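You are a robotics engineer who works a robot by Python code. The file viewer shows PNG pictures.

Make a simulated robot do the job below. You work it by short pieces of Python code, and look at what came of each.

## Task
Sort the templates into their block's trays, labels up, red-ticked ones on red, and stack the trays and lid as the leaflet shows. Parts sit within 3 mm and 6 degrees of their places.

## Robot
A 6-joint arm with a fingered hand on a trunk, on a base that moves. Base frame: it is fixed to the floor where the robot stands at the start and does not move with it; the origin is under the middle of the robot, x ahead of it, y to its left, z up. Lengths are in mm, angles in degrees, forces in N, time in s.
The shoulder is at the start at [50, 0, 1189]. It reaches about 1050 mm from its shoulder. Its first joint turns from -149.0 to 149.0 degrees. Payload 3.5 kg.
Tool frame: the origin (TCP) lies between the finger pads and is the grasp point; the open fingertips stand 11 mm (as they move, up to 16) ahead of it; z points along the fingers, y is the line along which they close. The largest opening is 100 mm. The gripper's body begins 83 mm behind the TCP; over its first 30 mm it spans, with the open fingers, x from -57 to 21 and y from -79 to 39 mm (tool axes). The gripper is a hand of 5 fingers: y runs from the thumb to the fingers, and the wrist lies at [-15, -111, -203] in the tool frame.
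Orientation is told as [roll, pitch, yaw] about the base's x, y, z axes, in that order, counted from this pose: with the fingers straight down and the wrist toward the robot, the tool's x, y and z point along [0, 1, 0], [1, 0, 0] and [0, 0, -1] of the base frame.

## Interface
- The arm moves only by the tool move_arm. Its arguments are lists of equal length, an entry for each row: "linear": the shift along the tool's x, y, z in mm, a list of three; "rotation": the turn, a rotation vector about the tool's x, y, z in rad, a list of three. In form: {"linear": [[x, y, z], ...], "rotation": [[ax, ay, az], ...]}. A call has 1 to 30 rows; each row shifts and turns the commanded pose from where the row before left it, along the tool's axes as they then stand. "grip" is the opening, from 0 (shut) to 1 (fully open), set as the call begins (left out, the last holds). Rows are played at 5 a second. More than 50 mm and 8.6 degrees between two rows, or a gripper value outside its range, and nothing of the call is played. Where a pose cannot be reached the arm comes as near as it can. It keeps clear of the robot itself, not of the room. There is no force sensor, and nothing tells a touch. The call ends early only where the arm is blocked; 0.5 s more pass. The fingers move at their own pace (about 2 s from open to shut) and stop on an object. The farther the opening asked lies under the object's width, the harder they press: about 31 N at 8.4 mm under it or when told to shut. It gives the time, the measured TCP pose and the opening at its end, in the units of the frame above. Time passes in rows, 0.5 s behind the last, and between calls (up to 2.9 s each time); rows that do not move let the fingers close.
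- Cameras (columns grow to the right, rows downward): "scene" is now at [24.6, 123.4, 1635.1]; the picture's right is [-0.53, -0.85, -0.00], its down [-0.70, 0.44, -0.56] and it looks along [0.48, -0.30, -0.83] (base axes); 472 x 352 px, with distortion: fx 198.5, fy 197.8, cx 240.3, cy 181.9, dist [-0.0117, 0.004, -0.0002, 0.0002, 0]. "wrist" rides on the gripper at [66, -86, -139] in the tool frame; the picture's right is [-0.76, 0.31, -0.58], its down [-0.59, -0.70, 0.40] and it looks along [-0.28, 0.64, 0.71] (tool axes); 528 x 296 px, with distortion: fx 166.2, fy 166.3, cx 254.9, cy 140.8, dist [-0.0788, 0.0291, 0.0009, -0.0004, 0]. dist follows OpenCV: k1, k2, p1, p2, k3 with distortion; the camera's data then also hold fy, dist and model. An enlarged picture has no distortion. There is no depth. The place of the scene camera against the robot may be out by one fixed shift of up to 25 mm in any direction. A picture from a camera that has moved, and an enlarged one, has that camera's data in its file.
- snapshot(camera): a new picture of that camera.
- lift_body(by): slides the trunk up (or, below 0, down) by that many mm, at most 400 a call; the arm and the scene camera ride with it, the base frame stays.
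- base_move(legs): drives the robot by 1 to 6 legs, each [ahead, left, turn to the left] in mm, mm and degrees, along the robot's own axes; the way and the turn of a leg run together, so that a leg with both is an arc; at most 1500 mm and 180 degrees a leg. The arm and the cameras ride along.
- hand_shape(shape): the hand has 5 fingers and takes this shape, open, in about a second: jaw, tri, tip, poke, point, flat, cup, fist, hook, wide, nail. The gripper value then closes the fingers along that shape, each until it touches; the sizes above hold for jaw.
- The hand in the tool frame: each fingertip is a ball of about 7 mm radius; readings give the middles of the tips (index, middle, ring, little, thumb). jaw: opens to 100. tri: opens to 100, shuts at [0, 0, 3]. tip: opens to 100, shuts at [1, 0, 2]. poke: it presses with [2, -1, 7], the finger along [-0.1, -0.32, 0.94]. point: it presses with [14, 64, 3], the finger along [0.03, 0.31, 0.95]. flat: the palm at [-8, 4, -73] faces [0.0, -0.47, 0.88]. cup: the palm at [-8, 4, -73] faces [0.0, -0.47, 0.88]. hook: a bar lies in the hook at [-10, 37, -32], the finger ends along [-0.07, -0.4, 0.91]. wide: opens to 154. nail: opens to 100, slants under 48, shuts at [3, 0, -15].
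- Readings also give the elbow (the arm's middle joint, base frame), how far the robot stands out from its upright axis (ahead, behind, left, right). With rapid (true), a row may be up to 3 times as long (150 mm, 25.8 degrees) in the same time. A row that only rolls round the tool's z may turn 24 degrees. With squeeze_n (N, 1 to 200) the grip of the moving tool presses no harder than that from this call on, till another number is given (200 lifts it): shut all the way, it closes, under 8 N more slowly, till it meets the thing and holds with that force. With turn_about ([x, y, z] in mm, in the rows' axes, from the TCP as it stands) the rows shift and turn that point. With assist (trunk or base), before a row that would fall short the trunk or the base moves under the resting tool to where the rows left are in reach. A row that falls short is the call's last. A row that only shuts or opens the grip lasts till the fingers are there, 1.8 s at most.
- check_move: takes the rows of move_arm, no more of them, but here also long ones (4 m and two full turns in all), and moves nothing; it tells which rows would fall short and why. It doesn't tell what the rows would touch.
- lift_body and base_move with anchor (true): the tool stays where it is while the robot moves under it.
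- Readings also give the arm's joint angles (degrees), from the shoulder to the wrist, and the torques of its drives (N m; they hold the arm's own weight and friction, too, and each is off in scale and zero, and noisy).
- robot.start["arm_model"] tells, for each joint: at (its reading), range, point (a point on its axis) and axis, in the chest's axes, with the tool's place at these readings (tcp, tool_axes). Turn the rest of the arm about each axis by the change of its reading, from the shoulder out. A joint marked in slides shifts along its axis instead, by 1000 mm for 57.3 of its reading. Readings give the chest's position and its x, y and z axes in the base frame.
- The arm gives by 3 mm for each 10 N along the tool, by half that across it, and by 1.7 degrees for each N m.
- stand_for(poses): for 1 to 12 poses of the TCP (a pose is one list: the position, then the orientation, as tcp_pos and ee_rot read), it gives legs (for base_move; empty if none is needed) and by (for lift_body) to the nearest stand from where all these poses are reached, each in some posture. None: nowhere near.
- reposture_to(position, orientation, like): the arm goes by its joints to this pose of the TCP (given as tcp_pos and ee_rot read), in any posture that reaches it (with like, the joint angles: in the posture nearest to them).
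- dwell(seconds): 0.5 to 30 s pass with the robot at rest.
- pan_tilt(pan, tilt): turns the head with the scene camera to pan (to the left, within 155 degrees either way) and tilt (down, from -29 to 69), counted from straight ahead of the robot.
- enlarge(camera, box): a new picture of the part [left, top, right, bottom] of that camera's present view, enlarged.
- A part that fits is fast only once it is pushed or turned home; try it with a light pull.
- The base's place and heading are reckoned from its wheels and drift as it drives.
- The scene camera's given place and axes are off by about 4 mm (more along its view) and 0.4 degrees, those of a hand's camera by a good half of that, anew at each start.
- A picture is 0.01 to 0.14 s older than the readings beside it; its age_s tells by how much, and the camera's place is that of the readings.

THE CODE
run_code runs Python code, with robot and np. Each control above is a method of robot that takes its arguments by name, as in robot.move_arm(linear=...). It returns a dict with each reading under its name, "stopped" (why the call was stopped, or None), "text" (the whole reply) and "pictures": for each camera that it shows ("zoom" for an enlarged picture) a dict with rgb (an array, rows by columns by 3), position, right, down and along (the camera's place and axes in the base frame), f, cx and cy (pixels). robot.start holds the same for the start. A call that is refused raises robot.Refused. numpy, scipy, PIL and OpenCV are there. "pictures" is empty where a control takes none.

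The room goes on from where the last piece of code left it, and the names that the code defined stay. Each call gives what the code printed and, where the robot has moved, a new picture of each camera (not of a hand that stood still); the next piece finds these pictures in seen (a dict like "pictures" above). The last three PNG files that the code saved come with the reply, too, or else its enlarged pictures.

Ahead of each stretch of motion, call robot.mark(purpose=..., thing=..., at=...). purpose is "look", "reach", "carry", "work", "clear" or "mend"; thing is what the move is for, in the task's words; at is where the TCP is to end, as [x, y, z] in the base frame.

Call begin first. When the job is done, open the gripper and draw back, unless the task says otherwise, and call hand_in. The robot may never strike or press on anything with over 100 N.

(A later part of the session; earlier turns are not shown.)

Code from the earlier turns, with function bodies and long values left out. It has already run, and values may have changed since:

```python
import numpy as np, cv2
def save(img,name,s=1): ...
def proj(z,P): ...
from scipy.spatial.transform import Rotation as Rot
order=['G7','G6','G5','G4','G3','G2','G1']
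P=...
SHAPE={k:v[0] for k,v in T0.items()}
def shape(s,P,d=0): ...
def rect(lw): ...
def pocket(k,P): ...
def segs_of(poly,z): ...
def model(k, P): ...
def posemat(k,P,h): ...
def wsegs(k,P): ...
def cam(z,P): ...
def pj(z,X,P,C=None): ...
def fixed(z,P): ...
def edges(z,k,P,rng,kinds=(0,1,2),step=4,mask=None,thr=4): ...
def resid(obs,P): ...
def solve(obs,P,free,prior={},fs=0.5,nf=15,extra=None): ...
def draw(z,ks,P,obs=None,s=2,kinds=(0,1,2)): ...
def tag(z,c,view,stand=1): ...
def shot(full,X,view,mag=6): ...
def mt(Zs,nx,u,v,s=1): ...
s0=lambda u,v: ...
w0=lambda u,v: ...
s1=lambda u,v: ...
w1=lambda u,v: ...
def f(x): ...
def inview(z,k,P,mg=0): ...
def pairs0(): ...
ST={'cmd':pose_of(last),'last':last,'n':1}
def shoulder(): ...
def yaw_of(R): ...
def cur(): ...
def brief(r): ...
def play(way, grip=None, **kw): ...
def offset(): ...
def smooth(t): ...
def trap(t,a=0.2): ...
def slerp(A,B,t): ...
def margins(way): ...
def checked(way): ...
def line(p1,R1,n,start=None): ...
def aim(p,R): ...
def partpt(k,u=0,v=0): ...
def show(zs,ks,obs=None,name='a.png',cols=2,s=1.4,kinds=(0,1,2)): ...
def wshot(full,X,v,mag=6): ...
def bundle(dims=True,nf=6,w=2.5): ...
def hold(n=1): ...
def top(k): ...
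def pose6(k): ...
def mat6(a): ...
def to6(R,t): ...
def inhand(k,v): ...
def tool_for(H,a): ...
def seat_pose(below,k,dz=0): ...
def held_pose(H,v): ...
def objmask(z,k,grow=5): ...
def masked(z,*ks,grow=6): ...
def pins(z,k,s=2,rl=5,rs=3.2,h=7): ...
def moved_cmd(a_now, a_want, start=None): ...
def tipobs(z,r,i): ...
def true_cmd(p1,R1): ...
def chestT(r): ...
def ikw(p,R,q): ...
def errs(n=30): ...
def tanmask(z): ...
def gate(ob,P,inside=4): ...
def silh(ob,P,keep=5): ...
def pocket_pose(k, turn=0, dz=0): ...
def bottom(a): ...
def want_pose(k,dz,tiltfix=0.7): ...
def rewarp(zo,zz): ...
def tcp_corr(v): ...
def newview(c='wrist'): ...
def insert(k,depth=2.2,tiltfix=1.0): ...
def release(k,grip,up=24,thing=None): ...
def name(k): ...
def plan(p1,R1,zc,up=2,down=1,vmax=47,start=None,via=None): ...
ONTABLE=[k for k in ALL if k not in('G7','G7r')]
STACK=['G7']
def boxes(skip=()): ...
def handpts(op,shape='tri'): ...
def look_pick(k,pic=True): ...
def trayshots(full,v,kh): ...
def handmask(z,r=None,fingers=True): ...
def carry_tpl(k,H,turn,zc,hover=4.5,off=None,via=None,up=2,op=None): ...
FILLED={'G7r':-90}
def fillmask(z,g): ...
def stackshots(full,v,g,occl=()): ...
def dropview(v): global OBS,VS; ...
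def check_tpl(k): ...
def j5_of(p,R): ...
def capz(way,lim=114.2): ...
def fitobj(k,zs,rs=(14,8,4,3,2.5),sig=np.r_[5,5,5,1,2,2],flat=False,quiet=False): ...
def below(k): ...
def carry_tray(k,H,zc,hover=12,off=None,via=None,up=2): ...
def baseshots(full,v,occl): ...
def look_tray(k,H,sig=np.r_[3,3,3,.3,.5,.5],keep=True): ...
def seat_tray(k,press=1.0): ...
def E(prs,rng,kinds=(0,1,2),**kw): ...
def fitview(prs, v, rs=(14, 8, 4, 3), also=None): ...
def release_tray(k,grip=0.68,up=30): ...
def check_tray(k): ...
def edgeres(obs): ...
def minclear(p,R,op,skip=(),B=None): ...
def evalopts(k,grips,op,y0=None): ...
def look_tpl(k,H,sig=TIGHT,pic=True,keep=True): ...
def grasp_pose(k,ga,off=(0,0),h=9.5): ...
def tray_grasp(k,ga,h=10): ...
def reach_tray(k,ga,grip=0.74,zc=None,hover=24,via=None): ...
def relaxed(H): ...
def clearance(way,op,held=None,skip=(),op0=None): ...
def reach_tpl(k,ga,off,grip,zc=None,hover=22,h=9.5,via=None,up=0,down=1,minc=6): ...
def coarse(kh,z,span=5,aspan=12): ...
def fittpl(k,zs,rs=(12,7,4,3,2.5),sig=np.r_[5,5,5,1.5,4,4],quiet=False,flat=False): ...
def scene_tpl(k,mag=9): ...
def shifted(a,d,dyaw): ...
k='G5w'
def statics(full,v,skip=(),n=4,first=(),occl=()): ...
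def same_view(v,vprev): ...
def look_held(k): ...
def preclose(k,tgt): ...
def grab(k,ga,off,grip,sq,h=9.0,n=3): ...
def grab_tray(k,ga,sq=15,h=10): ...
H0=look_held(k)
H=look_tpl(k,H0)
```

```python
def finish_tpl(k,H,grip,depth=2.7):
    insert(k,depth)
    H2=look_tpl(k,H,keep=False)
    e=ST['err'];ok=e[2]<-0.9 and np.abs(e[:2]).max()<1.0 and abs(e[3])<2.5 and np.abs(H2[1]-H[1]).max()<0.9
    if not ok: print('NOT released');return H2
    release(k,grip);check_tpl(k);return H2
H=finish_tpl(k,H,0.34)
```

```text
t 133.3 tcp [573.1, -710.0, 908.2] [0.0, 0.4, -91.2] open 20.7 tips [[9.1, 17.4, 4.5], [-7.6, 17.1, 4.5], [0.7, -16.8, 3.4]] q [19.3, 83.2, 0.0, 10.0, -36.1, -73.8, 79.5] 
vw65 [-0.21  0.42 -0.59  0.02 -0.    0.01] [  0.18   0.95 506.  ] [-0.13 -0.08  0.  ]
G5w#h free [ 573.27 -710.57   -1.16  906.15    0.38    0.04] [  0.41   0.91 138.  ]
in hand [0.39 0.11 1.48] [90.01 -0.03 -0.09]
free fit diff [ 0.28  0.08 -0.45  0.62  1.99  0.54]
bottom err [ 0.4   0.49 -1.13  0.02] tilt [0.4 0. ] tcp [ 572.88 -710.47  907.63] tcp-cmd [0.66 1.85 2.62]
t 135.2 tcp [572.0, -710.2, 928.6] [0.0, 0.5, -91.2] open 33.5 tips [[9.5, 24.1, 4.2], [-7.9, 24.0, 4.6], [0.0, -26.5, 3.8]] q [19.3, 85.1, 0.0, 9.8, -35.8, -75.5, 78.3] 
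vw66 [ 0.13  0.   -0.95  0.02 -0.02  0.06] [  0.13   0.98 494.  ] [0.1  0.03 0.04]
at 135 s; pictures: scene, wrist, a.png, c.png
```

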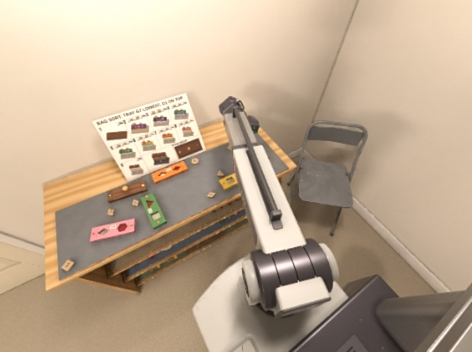

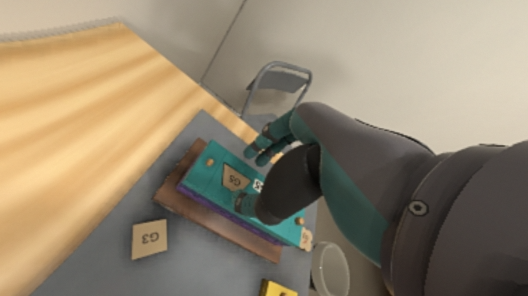

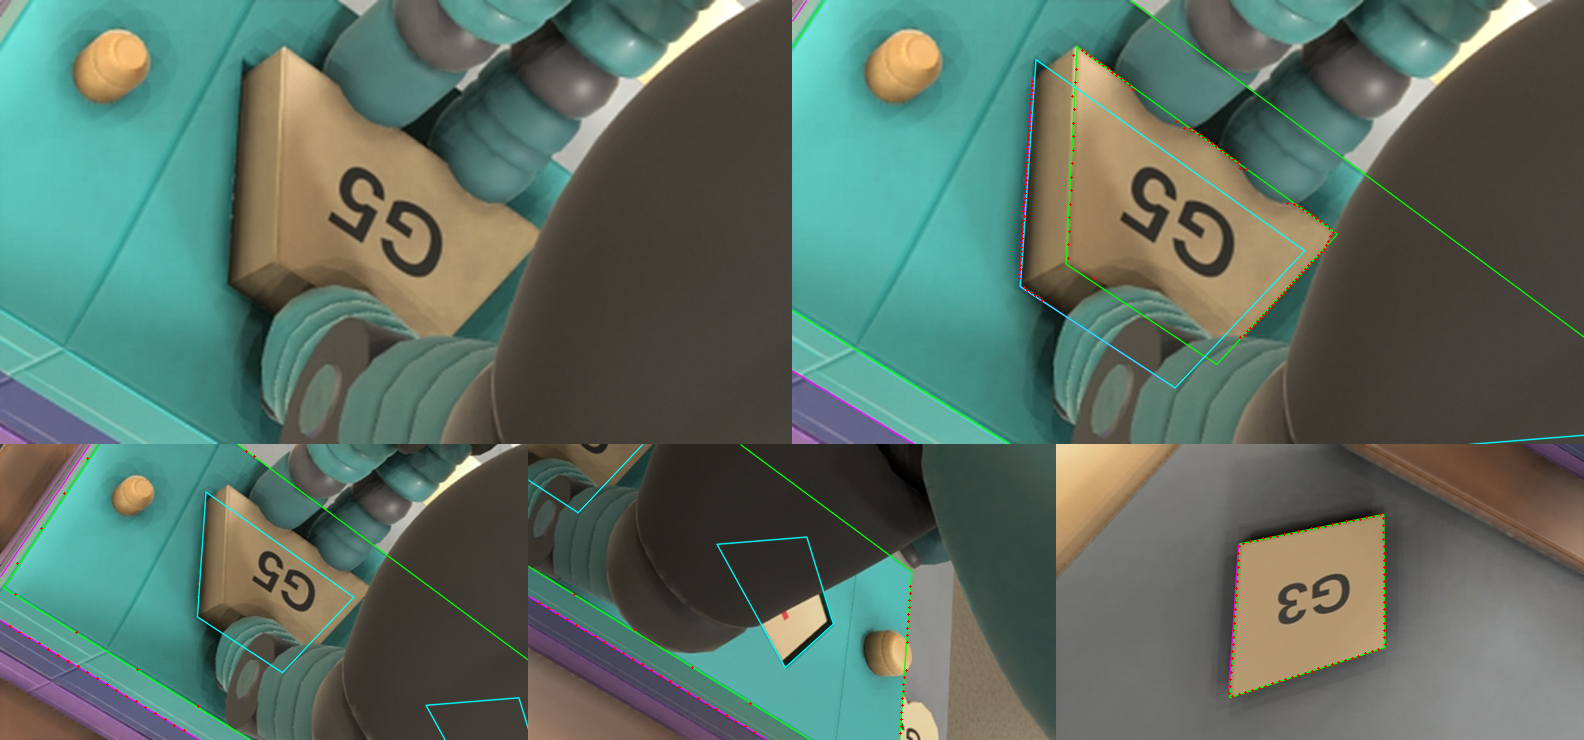

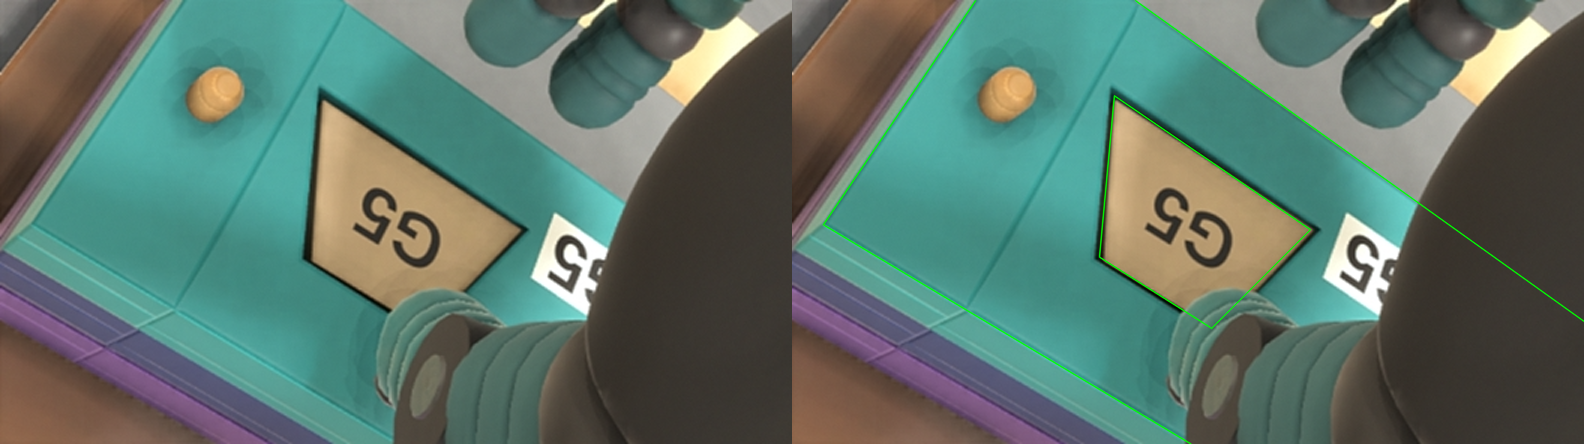

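```python
def fillmask(z,g):
    for kk in FILLED:
        if kk[:2]==g[:2]:
            R,t=posemat(g,P,P['T'][0]);q=pocket(kk,P);q=q+(q-q.mean(0))*0.15;X=np.c_[q,0*q[:,0]]@R.T+t
            if proj(z,X)[1].min()<25: continue
            m=z['mask'].astype(np.uint8);cv2.fillConvexPoly(m,cv2.convexHull(np.clip(pj(z,X,P),-5000,5000).astype(np.int32)),1);z=dict(z);z['mask']=m>0
    return z
_st=statics
def statics(full,v,skip=(),**kw):
    skip=tuple(skip)+tuple(s[:2] for s in skip if s.endswith('#s'))
    return [(fillmask(z,k_),k_) if k_[:2] in order and k_ not in SHAPE else (z,k_) for z,k_ in _st(full,v,skip=skip,**kw)]
_ts=trayshots
def trayshots(full,v,kh): return [fillmask(z,kh) for z in _ts(full,v,kh)]
def baseshots(full,v,occl):
    out=[]
    if np.linalg.norm(full['position'][:2]-P['base'][:2])>300: return out
    for u,w in((95,45),(95,-45),(-95,45),(-95,-45),(0,50),(0,-50)):
        X=partpt('base',u,w);uv,ww=proj(full,X)
        if ww>40 and 5<uv[0]<315 and 5<uv[1]<292: out.append((masked(wshot(full,X,v,4),*occl,*[g+'#s' for g in STACK],grow=8),'base'))
    return out
P['G4#s']=pose6('G4');k='G4w'
evalopts(k,[(90*i,(0,0)) for i in range(4)],42)
reach_tpl(k,90,(0,0),0.42,h=9)
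H0=grab(k,90,(0,0),None,6,h=9.3)
```

```text
G4w ga 0 yaw -53 rel -114 m 28 (58.5, 'G1') | turn 0 yaw -179 clr -0.7; turn 90 yaw -89 clr -0.6; turn -90 yaw 91 clr -0.6
G4w ga 90 yaw 37 rel -17 m 158 (93.7, 'G1') | turn 0 yaw -89 clr -0.6; turn -180 yaw 91 clr -0.6; turn -90 yaw -179 clr -0.7
G4w ga 180 yaw 127 rel 83 m 57 (53.5, 'G1') | turn 90 yaw 91 clr -0.6; turn -180 yaw -179 clr -0.7; turn -90 yaw -89 clr -0.6
  x 270 -143 -59 (86.2, 'G1')
rows 24 reach 495..646 j5 74.8 rel 71 | every row is in reach
clear 23G5#s 24G5#s . . . . . . . . . . . . . . . . . . . . . 17G4w
t 141.1 tcp [408.2, 203.9, 865.6] [0.1, 0.1, 36.6] open 39.3 tips [[9.3, 28.2, 4.5], [-7.4, 27.8, 3.5], [-0.1, -28.9, 3.1]] q [-53.1, 79.4, 0.0, 9.7, -13.8, -44.5, 23.4] 
vw67 [-1.27 -1.1   0.18 -0.1   0.02  0.04] [  0.18   0.99 110.  ] 
G4w [407.7  204.42 -53.25] moved [ 0.03  0.02 -0.07] tcp-cmd [-1.2   1.52  0.76]
t 142.1 tcp [411.3, 205.9, 841.8] [0.1, 0.1, 36.6] open 39.3 tips [[9.3, 28.2, 4.5], [-7.4, 27.8, 3.5], [-0.1, -28.9, 3.1]] q [-53.0, 77.5, 0.0, 10.1, -14.2, -42.5, 23.9] 
vw68 [-1.35 -0.62 -0.38 -0.06  0.05 -0.02] [ 0.18  0.87 87.  ] 
grasp err [ 0.06  0.17 -0.53]
t 143.4 tcp [411.2, 205.8, 841.8] [0.1, 0.2, 36.6] open 25.9 tips [[8.6, 21.8, 3.7], [-9.3, 19.9, 3.9], [0.2, -21.2, 2.4]] q [-53.0, 77.5, 0.0, 10.1, -14.2, -42.6, 23.9] 
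coarse [ 1.   0.7 -1. ]
G4w#h flat [409.04 205.18 -53.93 840.54   0.     0.  ] [  0.21   0.82 170.  ]
in hand [-0.3   0.88  1.51] [-90.67  -0.12  -0.16]
G4w#f free [408.87 205.18 -54.8  840.85  -1.39   2.08] [  0.13   0.9  170.  ]
moved [ 1.34  0.76 -0.68  0.    0.    0.  ] tcp [408.16 204.89 842.05]
at 143 s; pictures: scene, wrist, a.png
```

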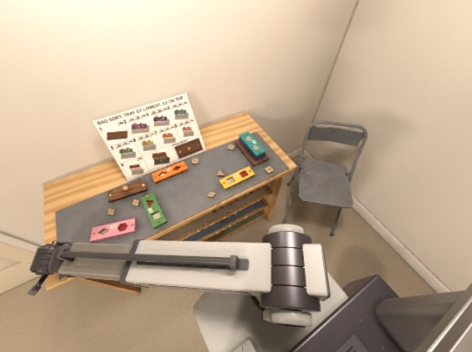

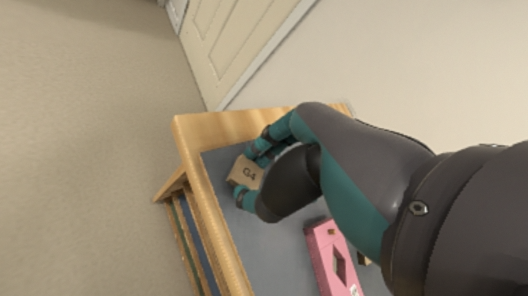

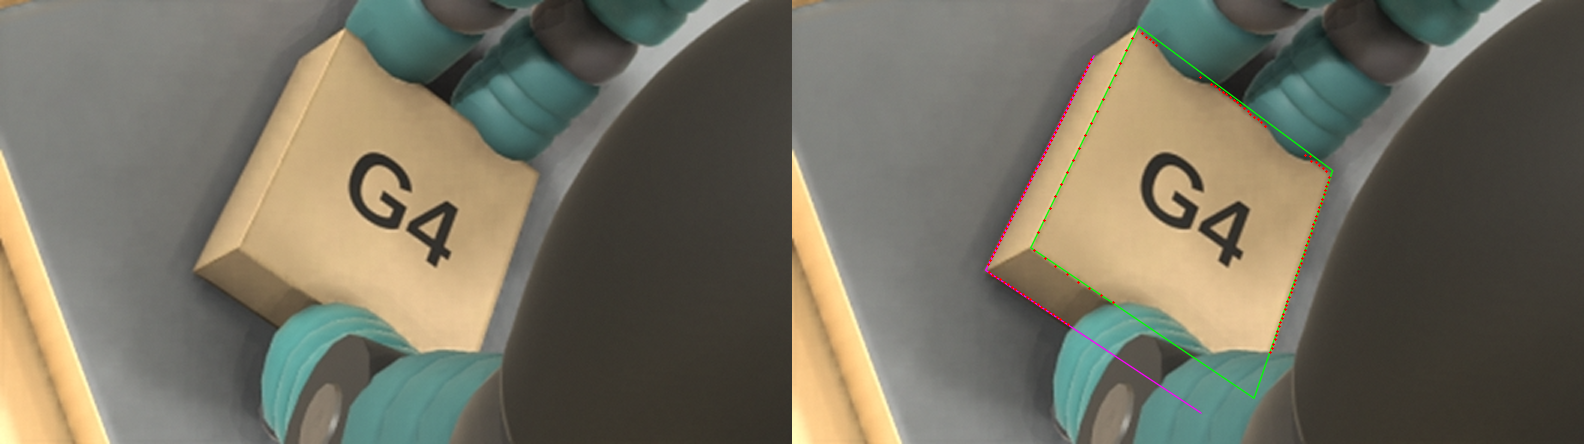

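```python
carry_tpl(k,H0,0,885,up=2,hover=4.0,off=[-0.3,1.7,0.6])
H=look_tpl(k,H0)
```

```text
rows 20 reach 582..649 j5 99.9 rel 125 | every row is in reach
clear . . . . . . . . . . . . 20G1pin 20G1pin 20G1pin 25G1pin . 18G4 8G4 3G4
yaw 37 -> -88
t 148.1 tcp [429.6, -143.1, 861.2] [0.3, 0.1, -87.8] open 25.3 tips [[8.5, 20.7, 3.8], [-9.3, 19.9, 3.9], [-0.4, -22.0, 3.1]] q [-37.2, 78.0, 0.0, 6.6, -30.0, -99.7, 125.8] 
vw70 [-0.81  0.18  0.63  0.04 -0.02  0.03] [   0.17    0.92 1005.  ] [ 0.28 -0.1   0.06]
G4w#h free [ 428.62 -144.17 -177.5   859.89   -0.05   -0.1 ] [  0.28   0.79 171.  ]
in hand [-0.07  0.04  1.51] [-89.79  -0.14  -0.1 ]
free fit diff [ 0.19 -0.31 -0.39 -0.17  1.16  2.05]
bottom err [0.89 0.97 3.44 1.02] tilt [-0.  -0.1] tcp [ 428.68 -144.12  861.39] tcp-cmd [0.64 1.69 0.04]
at 148 s; pictures: scene, wrist, a.png
```

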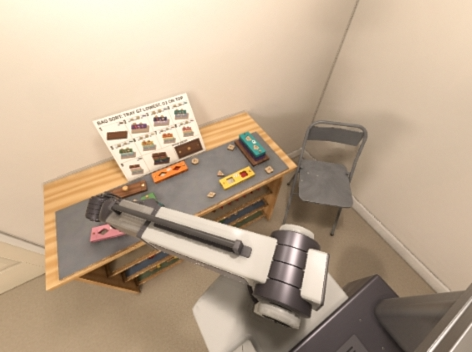

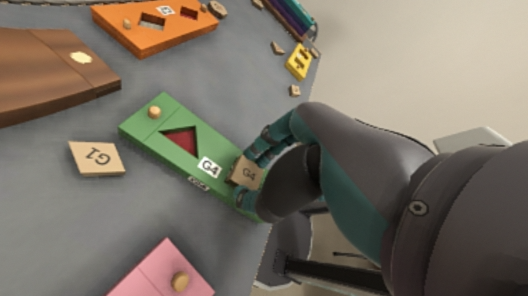

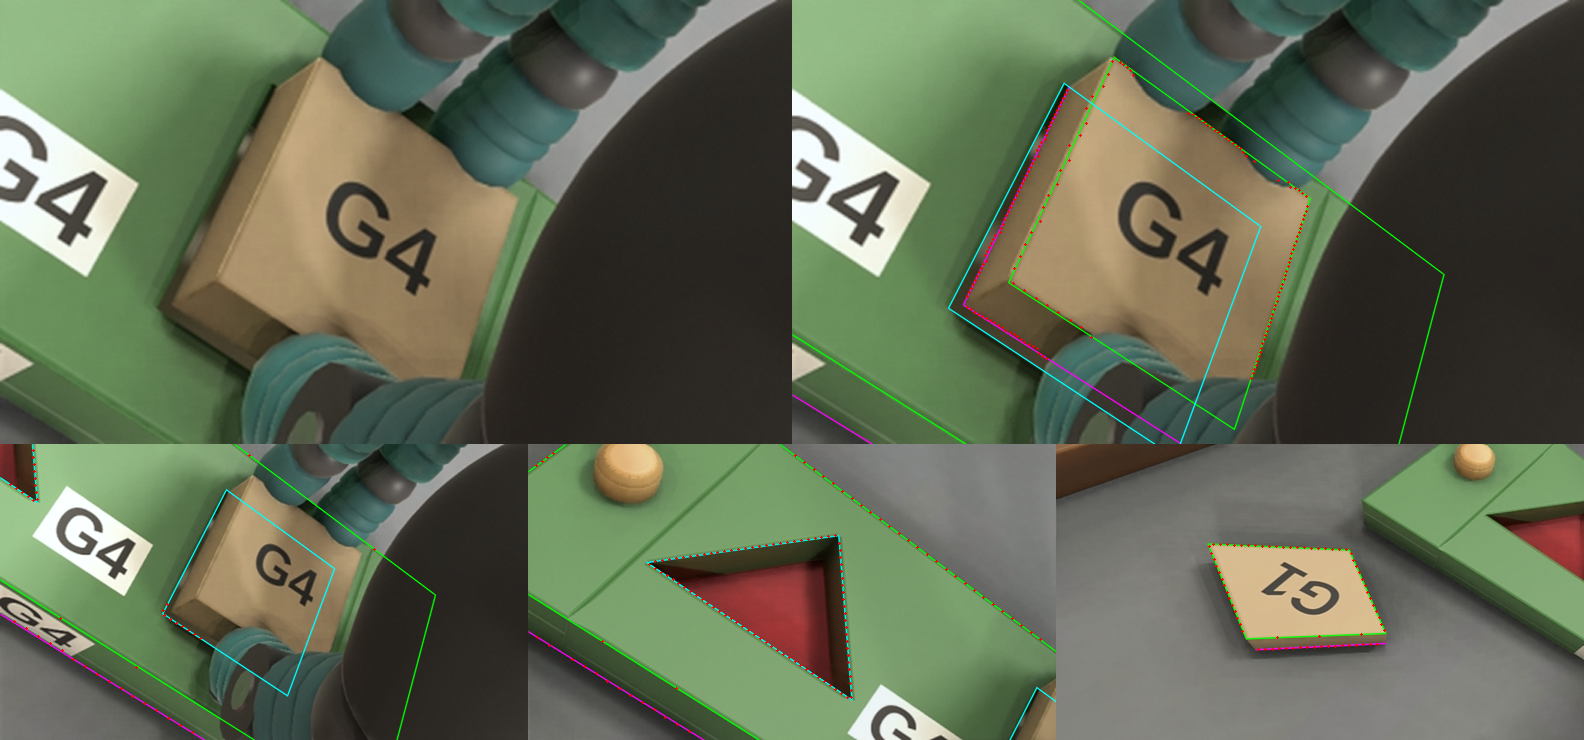

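```python
H=finish_tpl(k,H,0.42,depth=2.4)
```

```text
t 149.1 tcp [428.2, -144.0, 858.9] [0.2, 0.2, -89.0] open 24.9 tips [[8.5, 20.7, 3.8], [-9.3, 19.9, 3.9], [-0.9, -21.5, 3.7]] q [-37.0, 77.6, 0.0, 6.7, -29.3, -99.9, 126.8] 
vw71 [-0.08  0.13 -0.06 -0.05  0.03  0.02] [  0.15   0.93 925.  ] [ 0.01 -0.03 -0.04]
G4w#h free [ 427.05 -144.63 -177.75  855.88    0.24    0.01] [  0.4    0.84 161.  ]
in hand [-0.56 -0.33  1.54] [-88.76  -0.07  -0.07]
free fit diff [-0.33 -0.37 -0.08 -0.71 -0.58 -0.49]
bottom err [-0.72  0.57 -0.56  0.81] tilt [0.2 0. ] tcp [ 427.61 -144.96  857.42] tcp-cmd [0.44 1.83 1.9 ]
NOT released
at 149 s; pictures: scene, wrist, a.png
```

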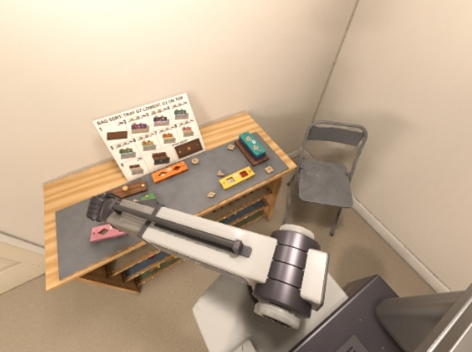

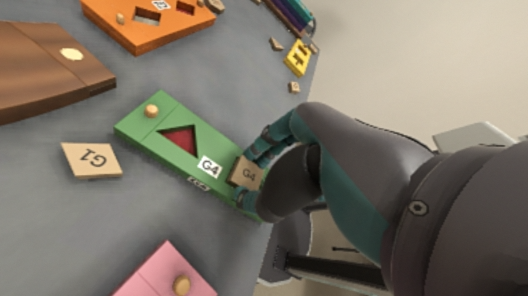

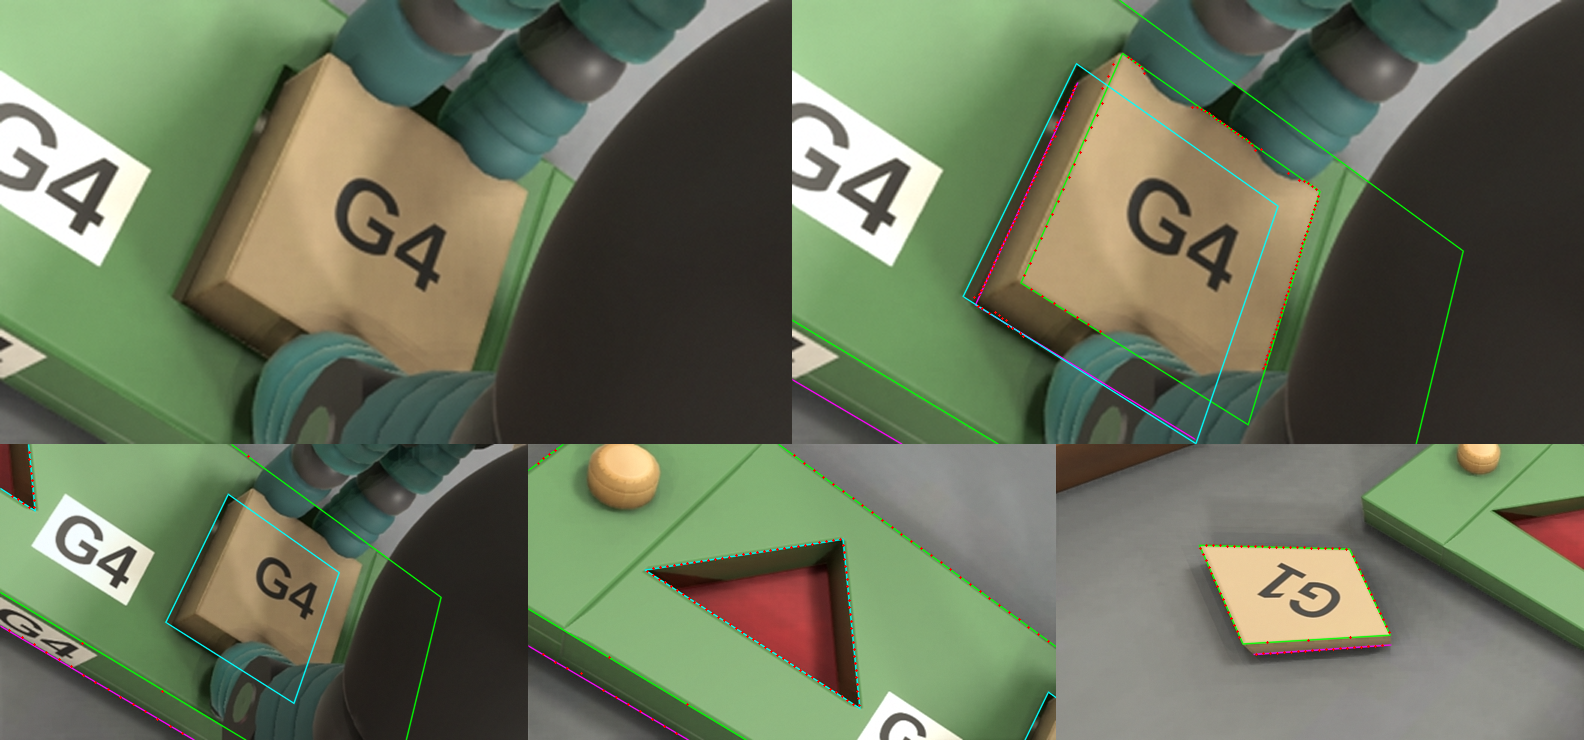

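```python
a=P[k+'#h'].copy()
c1=moved_cmd(a,shifted(a,np.array([0.65,-0.7,0.0]),-0.5))
play([c1,c1])
H=look_tpl(k,H,keep=False)
```

```text
t 150.0 tcp [428.7, -146.3, 858.2] [0.0, 0.3, -89.4] open 24.7 tips [[9.0, 19.3, 4.8], [-9.3, 19.9, 3.9], [-0.9, -21.5, 3.7]] q [-36.8, 77.7, 0.0, 6.7, -29.2, -100.0, 127.0] 
vw72 [-1.18 -0.33 -0.43  0.02  0.05 -0.  ] [  0.16   0.92 933.  ] [0.01 0.01 0.02]
G4w#h free [ 427.23 -145.63 -177.83  856.06    0.19    0.06] [  0.31   0.82 163.  ]
in hand [-0.75 -0.66  1.56] [-88.4   -0.02  -0.09]
free fit diff [-0.28 -0.22  0.19 -0.64 -1.25 -0.52]
bottom err [-0.55 -0.44 -0.39  0.71] tilt [0.2 0.1] tcp [ 427.99 -146.29  857.61] tcp-cmd [0.18 1.21 2.09]
at 150 s; pictures: scene, wrist, a.png
```

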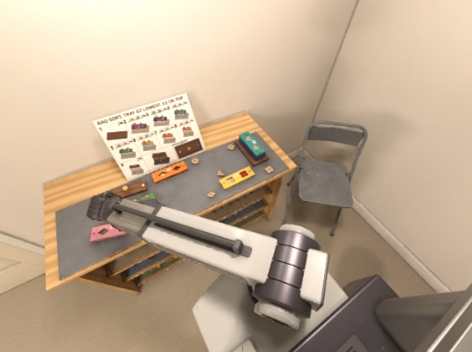

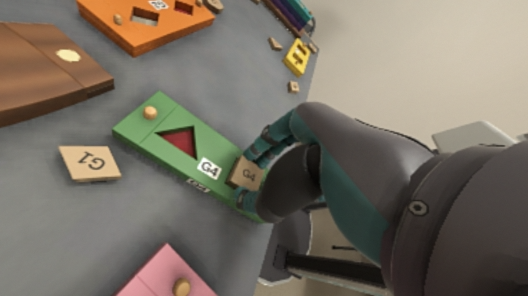

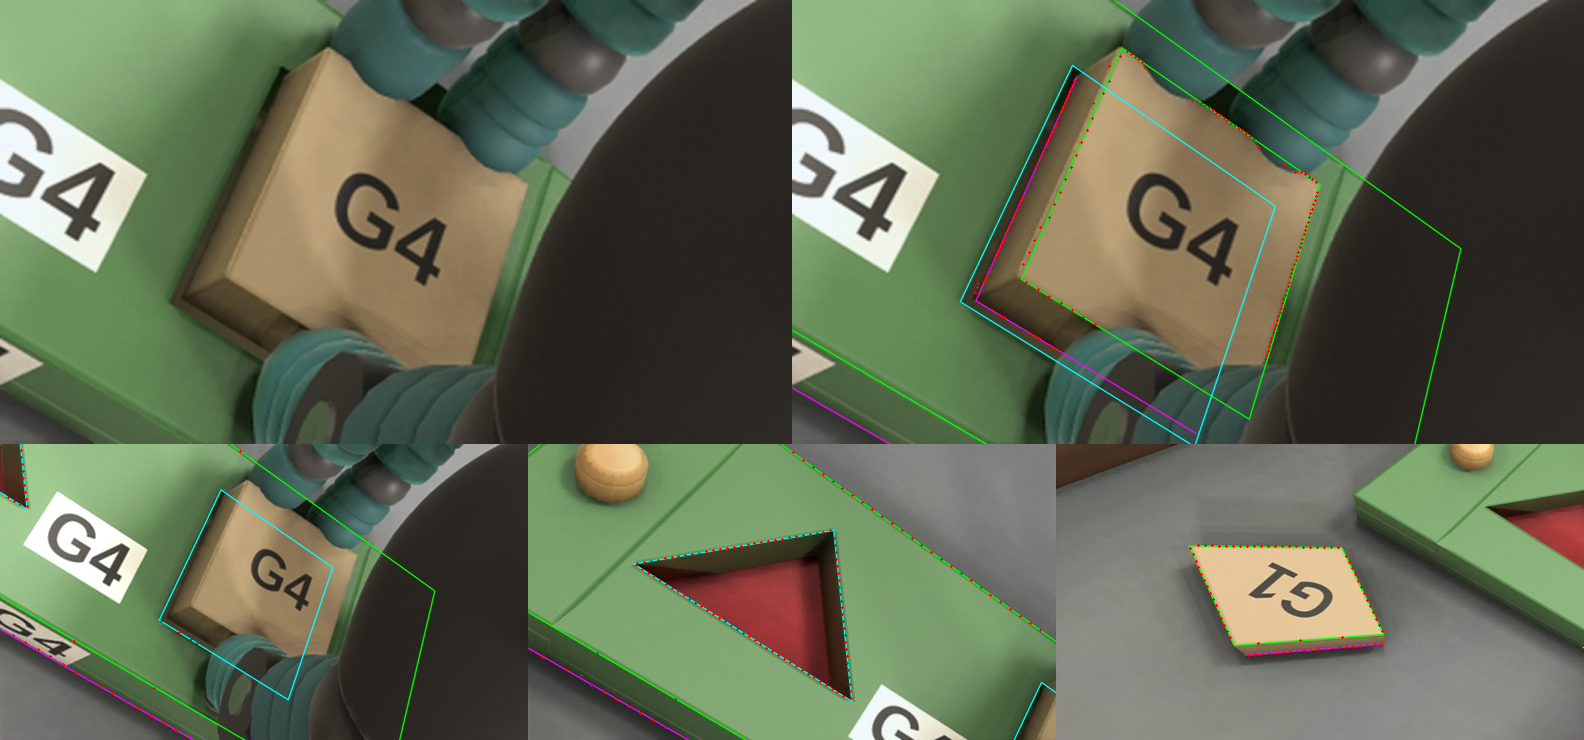

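```python
a=P[k+'#h'].copy()
c1=moved_cmd(a,shifted(a,np.array([0.65,0.75,0.0]),-0.6));up_=(c1[0]+[0,0,2.6],c1[1])
play([up_,up_,c1])
H=look_tpl(k,H,keep=False)
```

```text
t 150.9 tcp [428.5, -145.3, 857.9] [0.1, 0.2, -90.0] open 24.7 tips [[8.8, 20.4, 3.9], [-8.2, 20.1, 3.5], [0.3, -21.8, 2.9]] q [-36.8, 77.7, 0.0, 6.8, -29.1, -100.3, 127.5] 
vw73 [-0.68  1.23 -0.1  -0.07  0.    0.06] [  0.13   0.93 897.  ] [ 0.01 -0.   -0.01]
G4w#h free [ 428.55 -145.14 -179.63  855.86    0.16   -0.01] [  0.26   0.88 155.  ]
in hand [ 0.1  -0.38  1.54] [-89.69  -0.07  -0.05]
free fit diff [ 0.23  0.2  -0.1   0.55  1.02  0.17]
bottom err [ 0.77  0.03 -0.58 -1.08] tilt [ 0.2 -0. ] tcp [ 428.46 -145.53  857.4 ] tcp-cmd [-0.    1.23  1.88]
at 151 s; pictures: scene, wrist, a.png
```

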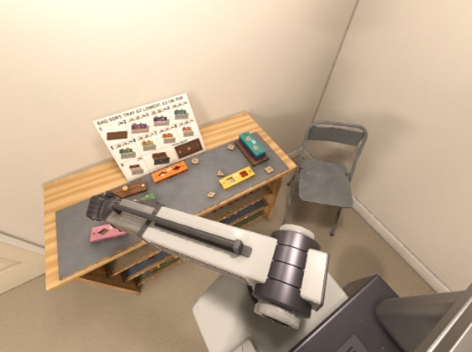

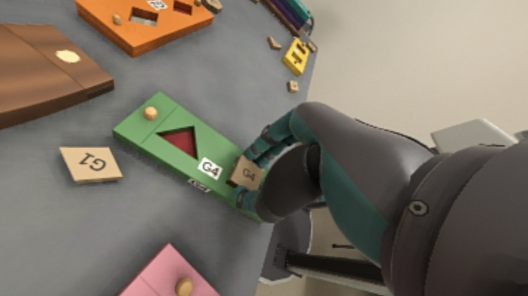

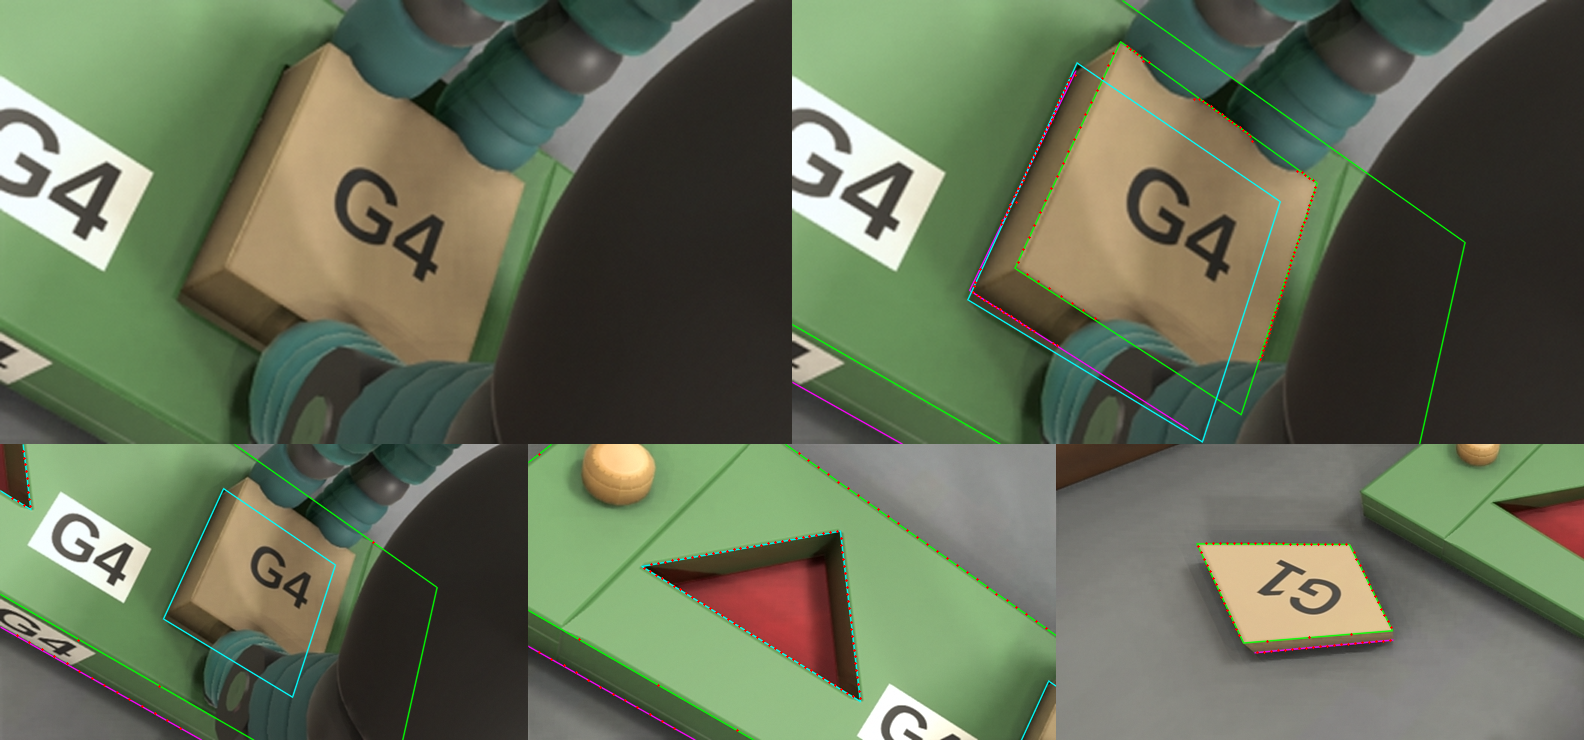

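```python
release(k,0.42,up=22)
check_tpl(k)
```

```text
t 152.9 tcp [430.8, -144.6, 878.2] [0.1, 0.3, -90.0] open 41.0 tips [[9.0, 27.8, 3.9], [-8.5, 27.6, 3.9], [-0.2, -29.2, 2.7]] q [-36.8, 79.7, 0.0, 6.6, -29.2, -102.0, 126.4] 
vw74 [ 0.21 -0.13  0.45 -0.01  0.02  0.03] [  0.23   0.86 952.  ] [ 0.05  0.03 -0.05]
at 153 s; pictures: scene, wrist, c.png
```

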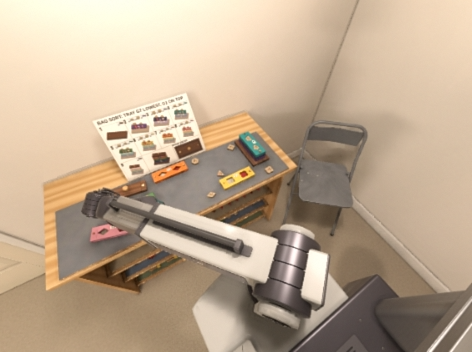

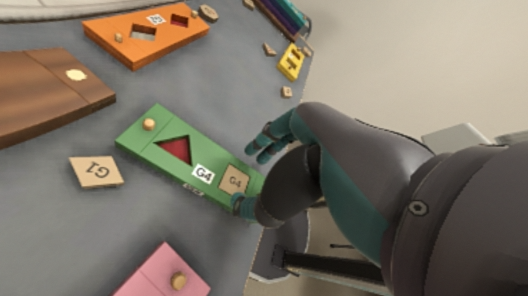

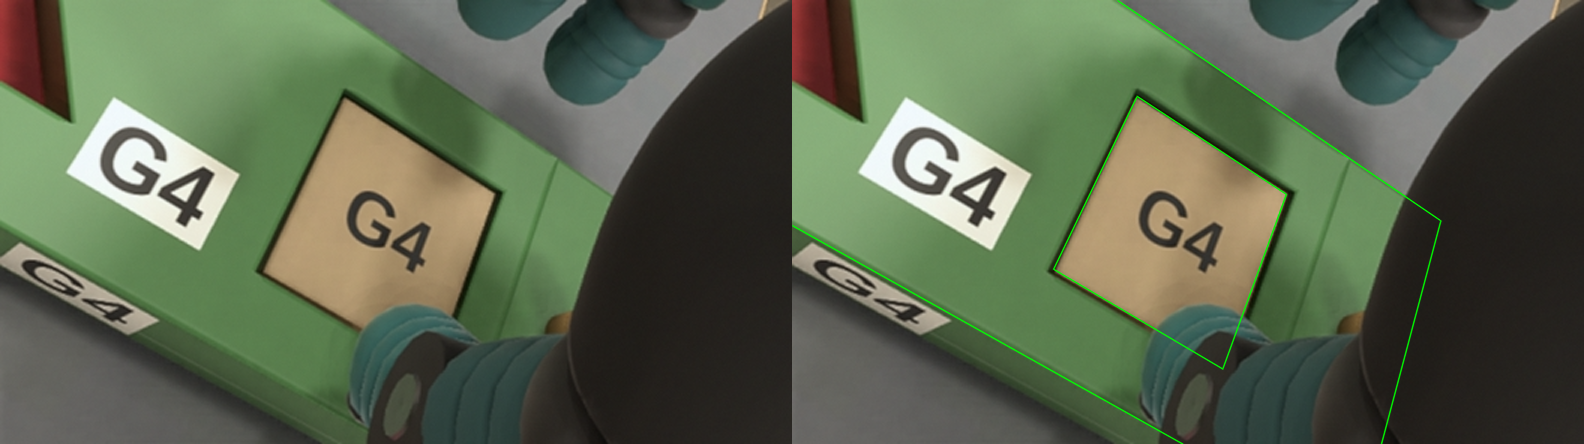

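```python
def direct_tray(k,ga):
    P[k]=P[k+'#s'][:3].copy();tgt,Rg=tray_grasp(k,ga);c1=true_cmd(tgt,Rg)
    way=checked(plan(*c1,zc=ST['cmd'][0][2],up=0,down=3));cl=clearance(way,74);assert min(c[0] for c in cl)>3
    robot.mark(purpose='reach',thing='tray '+k,at=tgt.round(1).tolist())
    play(way,grip=0.74);preclose(k,tgt)
    play(hold(1),grip=0,squeeze_n=15);return look_held(k)
k='G4';H0=direct_tray(k,90)
```

```text
rows 6 reach 598..624 j5 101.6 rel 126 | every row is in reach
clear 25G4 20G4 13G4 8G4 8G4 8G4
t 154.7 tcp [464.1, -145.7, 841.6] [0.0, 0.0, -89.0] open 72.8 tips [[9.0, 44.2, 2.9], [-9.0, 43.7, 3.9], [-0.4, -45.1, 2.2]] q [-34.9, 76.9, 0.0, 8.5, -30.2, -98.3, 125.1] 
vw75 [ 0.14 -0.14 -0.46 -0.04 -0.03  0.01] [  0.31   0.85 415.  ] 
grasp err [-0.41 -0.13 -0.5 ]
t 156.2 tcp [464.2, -145.8, 841.7] [0.0, 0.0, -89.0] open 54.5 tips [[9.0, 31.4, 3.7], [-8.6, 32.1, 4.0], [0.0, -38.8, 3.1]] q [-34.9, 76.9, 0.0, 8.5, -30.2, -98.3, 125.1] 
vw76 [ 0.03 -0.26 -0.38  0.05 -0.03 -0.03] [  0.18   0.99 351.  ] 
vs before [-0.09 -0.05  0.15]
G4#h [ 464.8  -143.19 -178.47  845.59    0.      0.  ] [  0.21   0.93 519.  ]
in hand [ 0.41 -3.12 -2.8 ] [-89.7    0.07   0.04]
G4#f [ 464.81 -143.32 -178.59  845.34   -0.18    0.24] [  0.14   0.97 516.  ]
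in hand [ 0.42 -2.98 -2.55] [-89.81  -0.17  -0.14]
moved [-0.02  1.    0.12  0.    0.    0.  ] tcp [ 464.45 -146.31  842.79]
at 156 s; pictures: scene, wrist, a.png
```

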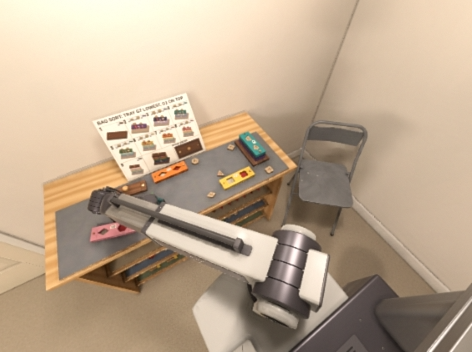

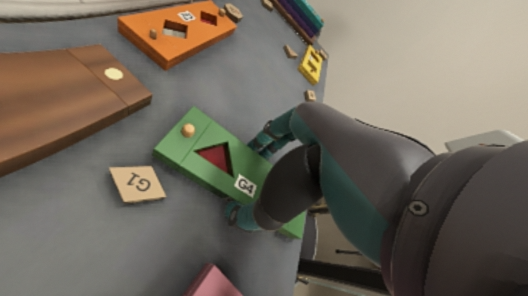

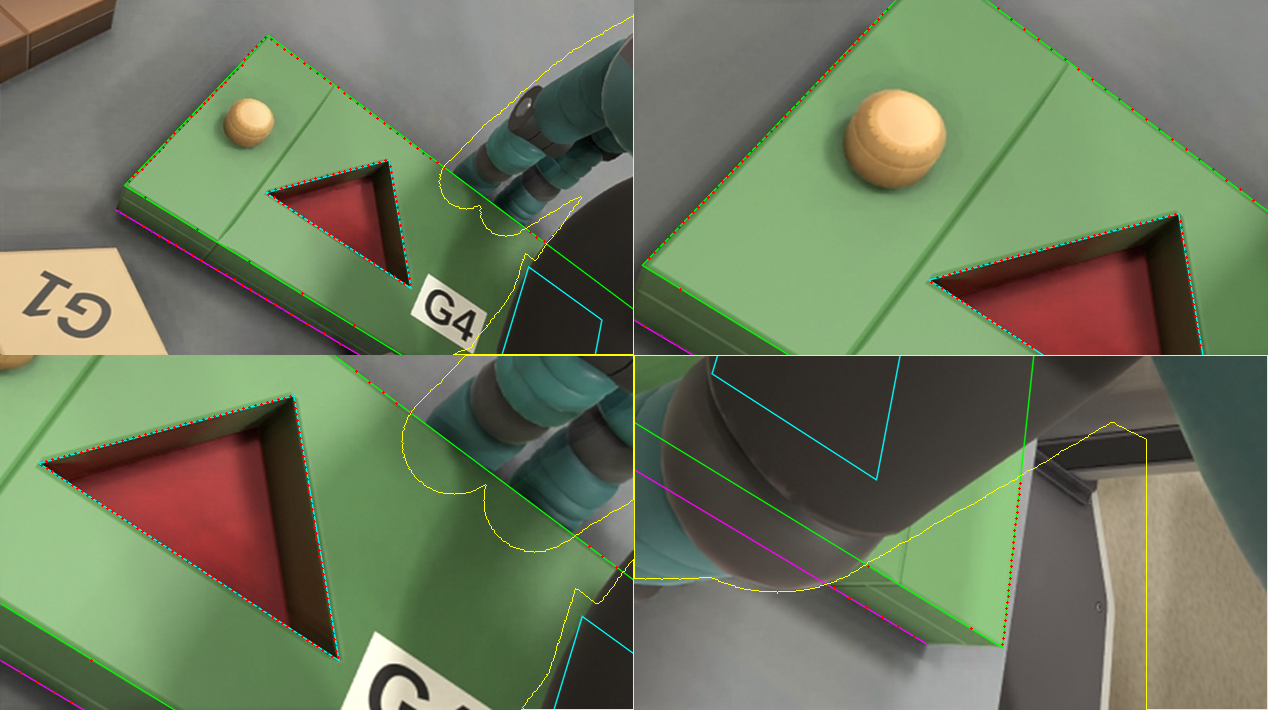

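```python
H0=relaxed(H0)
carry_tray(k,H0,940,off=[0.1,1.8,0.2],up=2)
H=look_tray(k,H0)
```

```text
rows 26 reach 494..746 j5 106.0 rel 125 | every row is in reach
clear 13G1w 20G1w . . . . . . . . . . . . . . . . . . . . 24G5#spin 18G5#spin 10G5#spin 7G5#spin
yaw -89 -> 89
t 162.4 tcp [536.0, -708.7, 920.4] [0.1, -0.1, 88.2] open 50.6 tips [[9.0, 31.4, 3.7], [-8.1, 32.4, 4.7], [0.9, -36.4, 3.5]] q [35.9, 85.0, 0.0, 15.1, 31.2, -105.5, -120.9] 
vw77 [ 0.29  0.04 -0.42  0.02  0.07  0.08] [  0.14   0.96 417.  ] 
G4#h [ 533.81 -710.56   -1.9   922.94    0.23    0.18] [  0.14   0.99 525.  ]
in hand [ 0.72 -1.76 -2.35] [-90.12   0.01  -0.1 ]
bottom err [-2.17 -0.28 10.62 -0.76] tilt [0.2 0.2] tcp [ 534.58 -708.82  920.59] tcp-cmd [-1.7   1.51 -1.23]
at 162 s; pictures: scene, wrist, a.png
```

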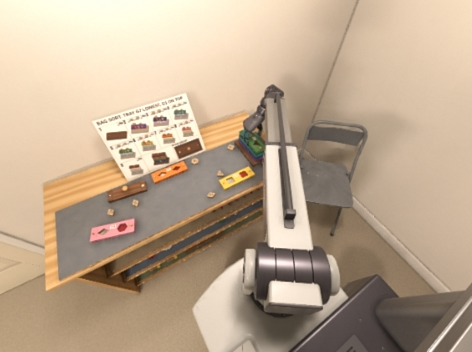

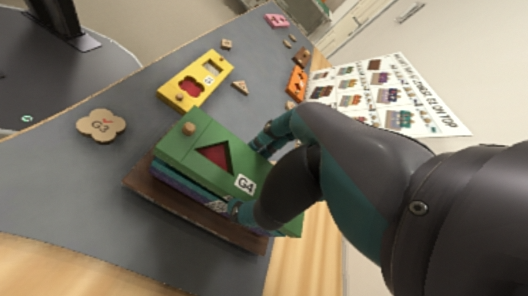

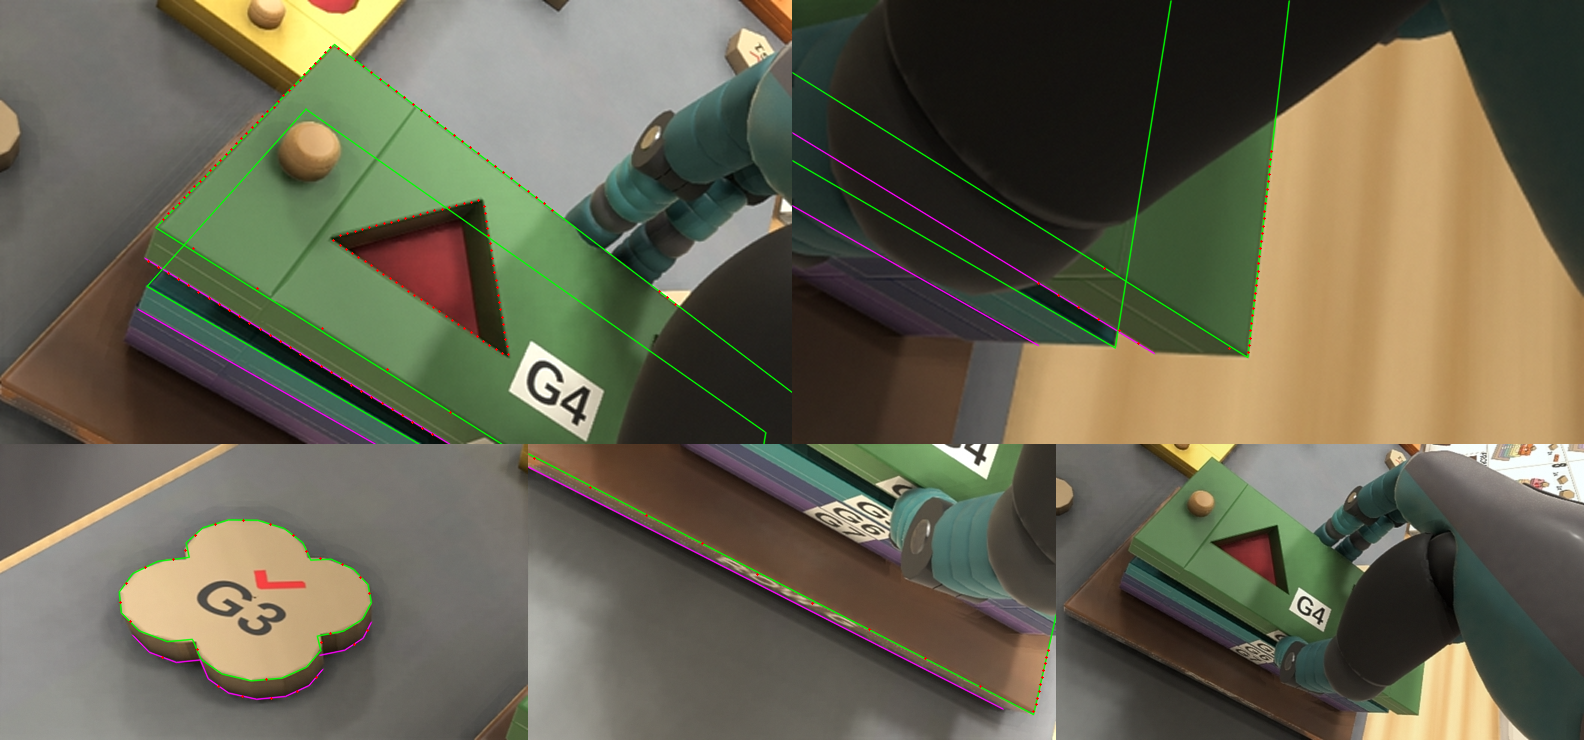

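```python
def finish_tray(k,H,press=1.5):
    seat_tray(k,press)
    H=look_tray(k,H,keep=False)
    if not(abs(ST['err'][2])<1.0 and np.abs(P[k+'#h'][4:]).max()<0.8): print('NOT released');return H
    release_tray(k);check_tray(k);return H
H=finish_tray(k,H)
evalopts('G4r',[(90,(0,-3.8))],33)
```

```text
t 163.7 tcp [537.1, -708.0, 910.0] [-0.3, 0.0, 89.2] open 50.1 tips [[9.0, 31.4, 3.7], [-9.7, 31.9, 3.8], [0.9, -36.4, 3.5]] q [35.7, 84.2, 0.0, 15.2, 30.8, -104.9, -122.3] 
vw78 [-1.44 -0.04  0.   -0.06  0.08  0.02] [  0.18   0.95 450.  ] 
G4#h [ 535.87 -709.61   -1.38  912.21    0.05   -0.17] [  0.14   0.97 517.  ]
in hand [ 0.58 -1.63 -2.59] [-90.62   0.08  -0.12]
bottom err [ 0.    0.62 -0.12 -0.24] tilt [ 0.1 -0.2] tcp [ 536.48 -707.99  909.61] tcp-cmd [-1.41  1.68 -0.08]
t 165.6 tcp [537.1, -707.1, 939.2] [-0.4, 0.1, 89.1] open 69.6 tips [[7.7, 41.2, 4.1], [-9.1, 40.0, 4.3], [0.1, -41.9, 2.8]] q [35.7, 86.5, 0.0, 15.0, 31.2, -106.7, -121.1] 
vw79 [ 0.36  0.56 -1.3  -0.02  0.11  0.04] [  0.2    0.93 451.  ] 
G4#s [ 535.92 -709.46   -1.26  912.42    0.      0.  ] [  0.16   0.97 657.  ]
G4#f [ 535.9  -709.53   -1.25  912.56   -0.12    0.04] [  0.13   0.97 657.  ]
off base [0.98 0.13 0.28]
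G4r ga 90 yaw 96 rel 117 m 138 (17.1, 'G3') | turn 0 yaw 89 clr 24.1
at 166 s; pictures: scene, wrist, a.png, c.png
```

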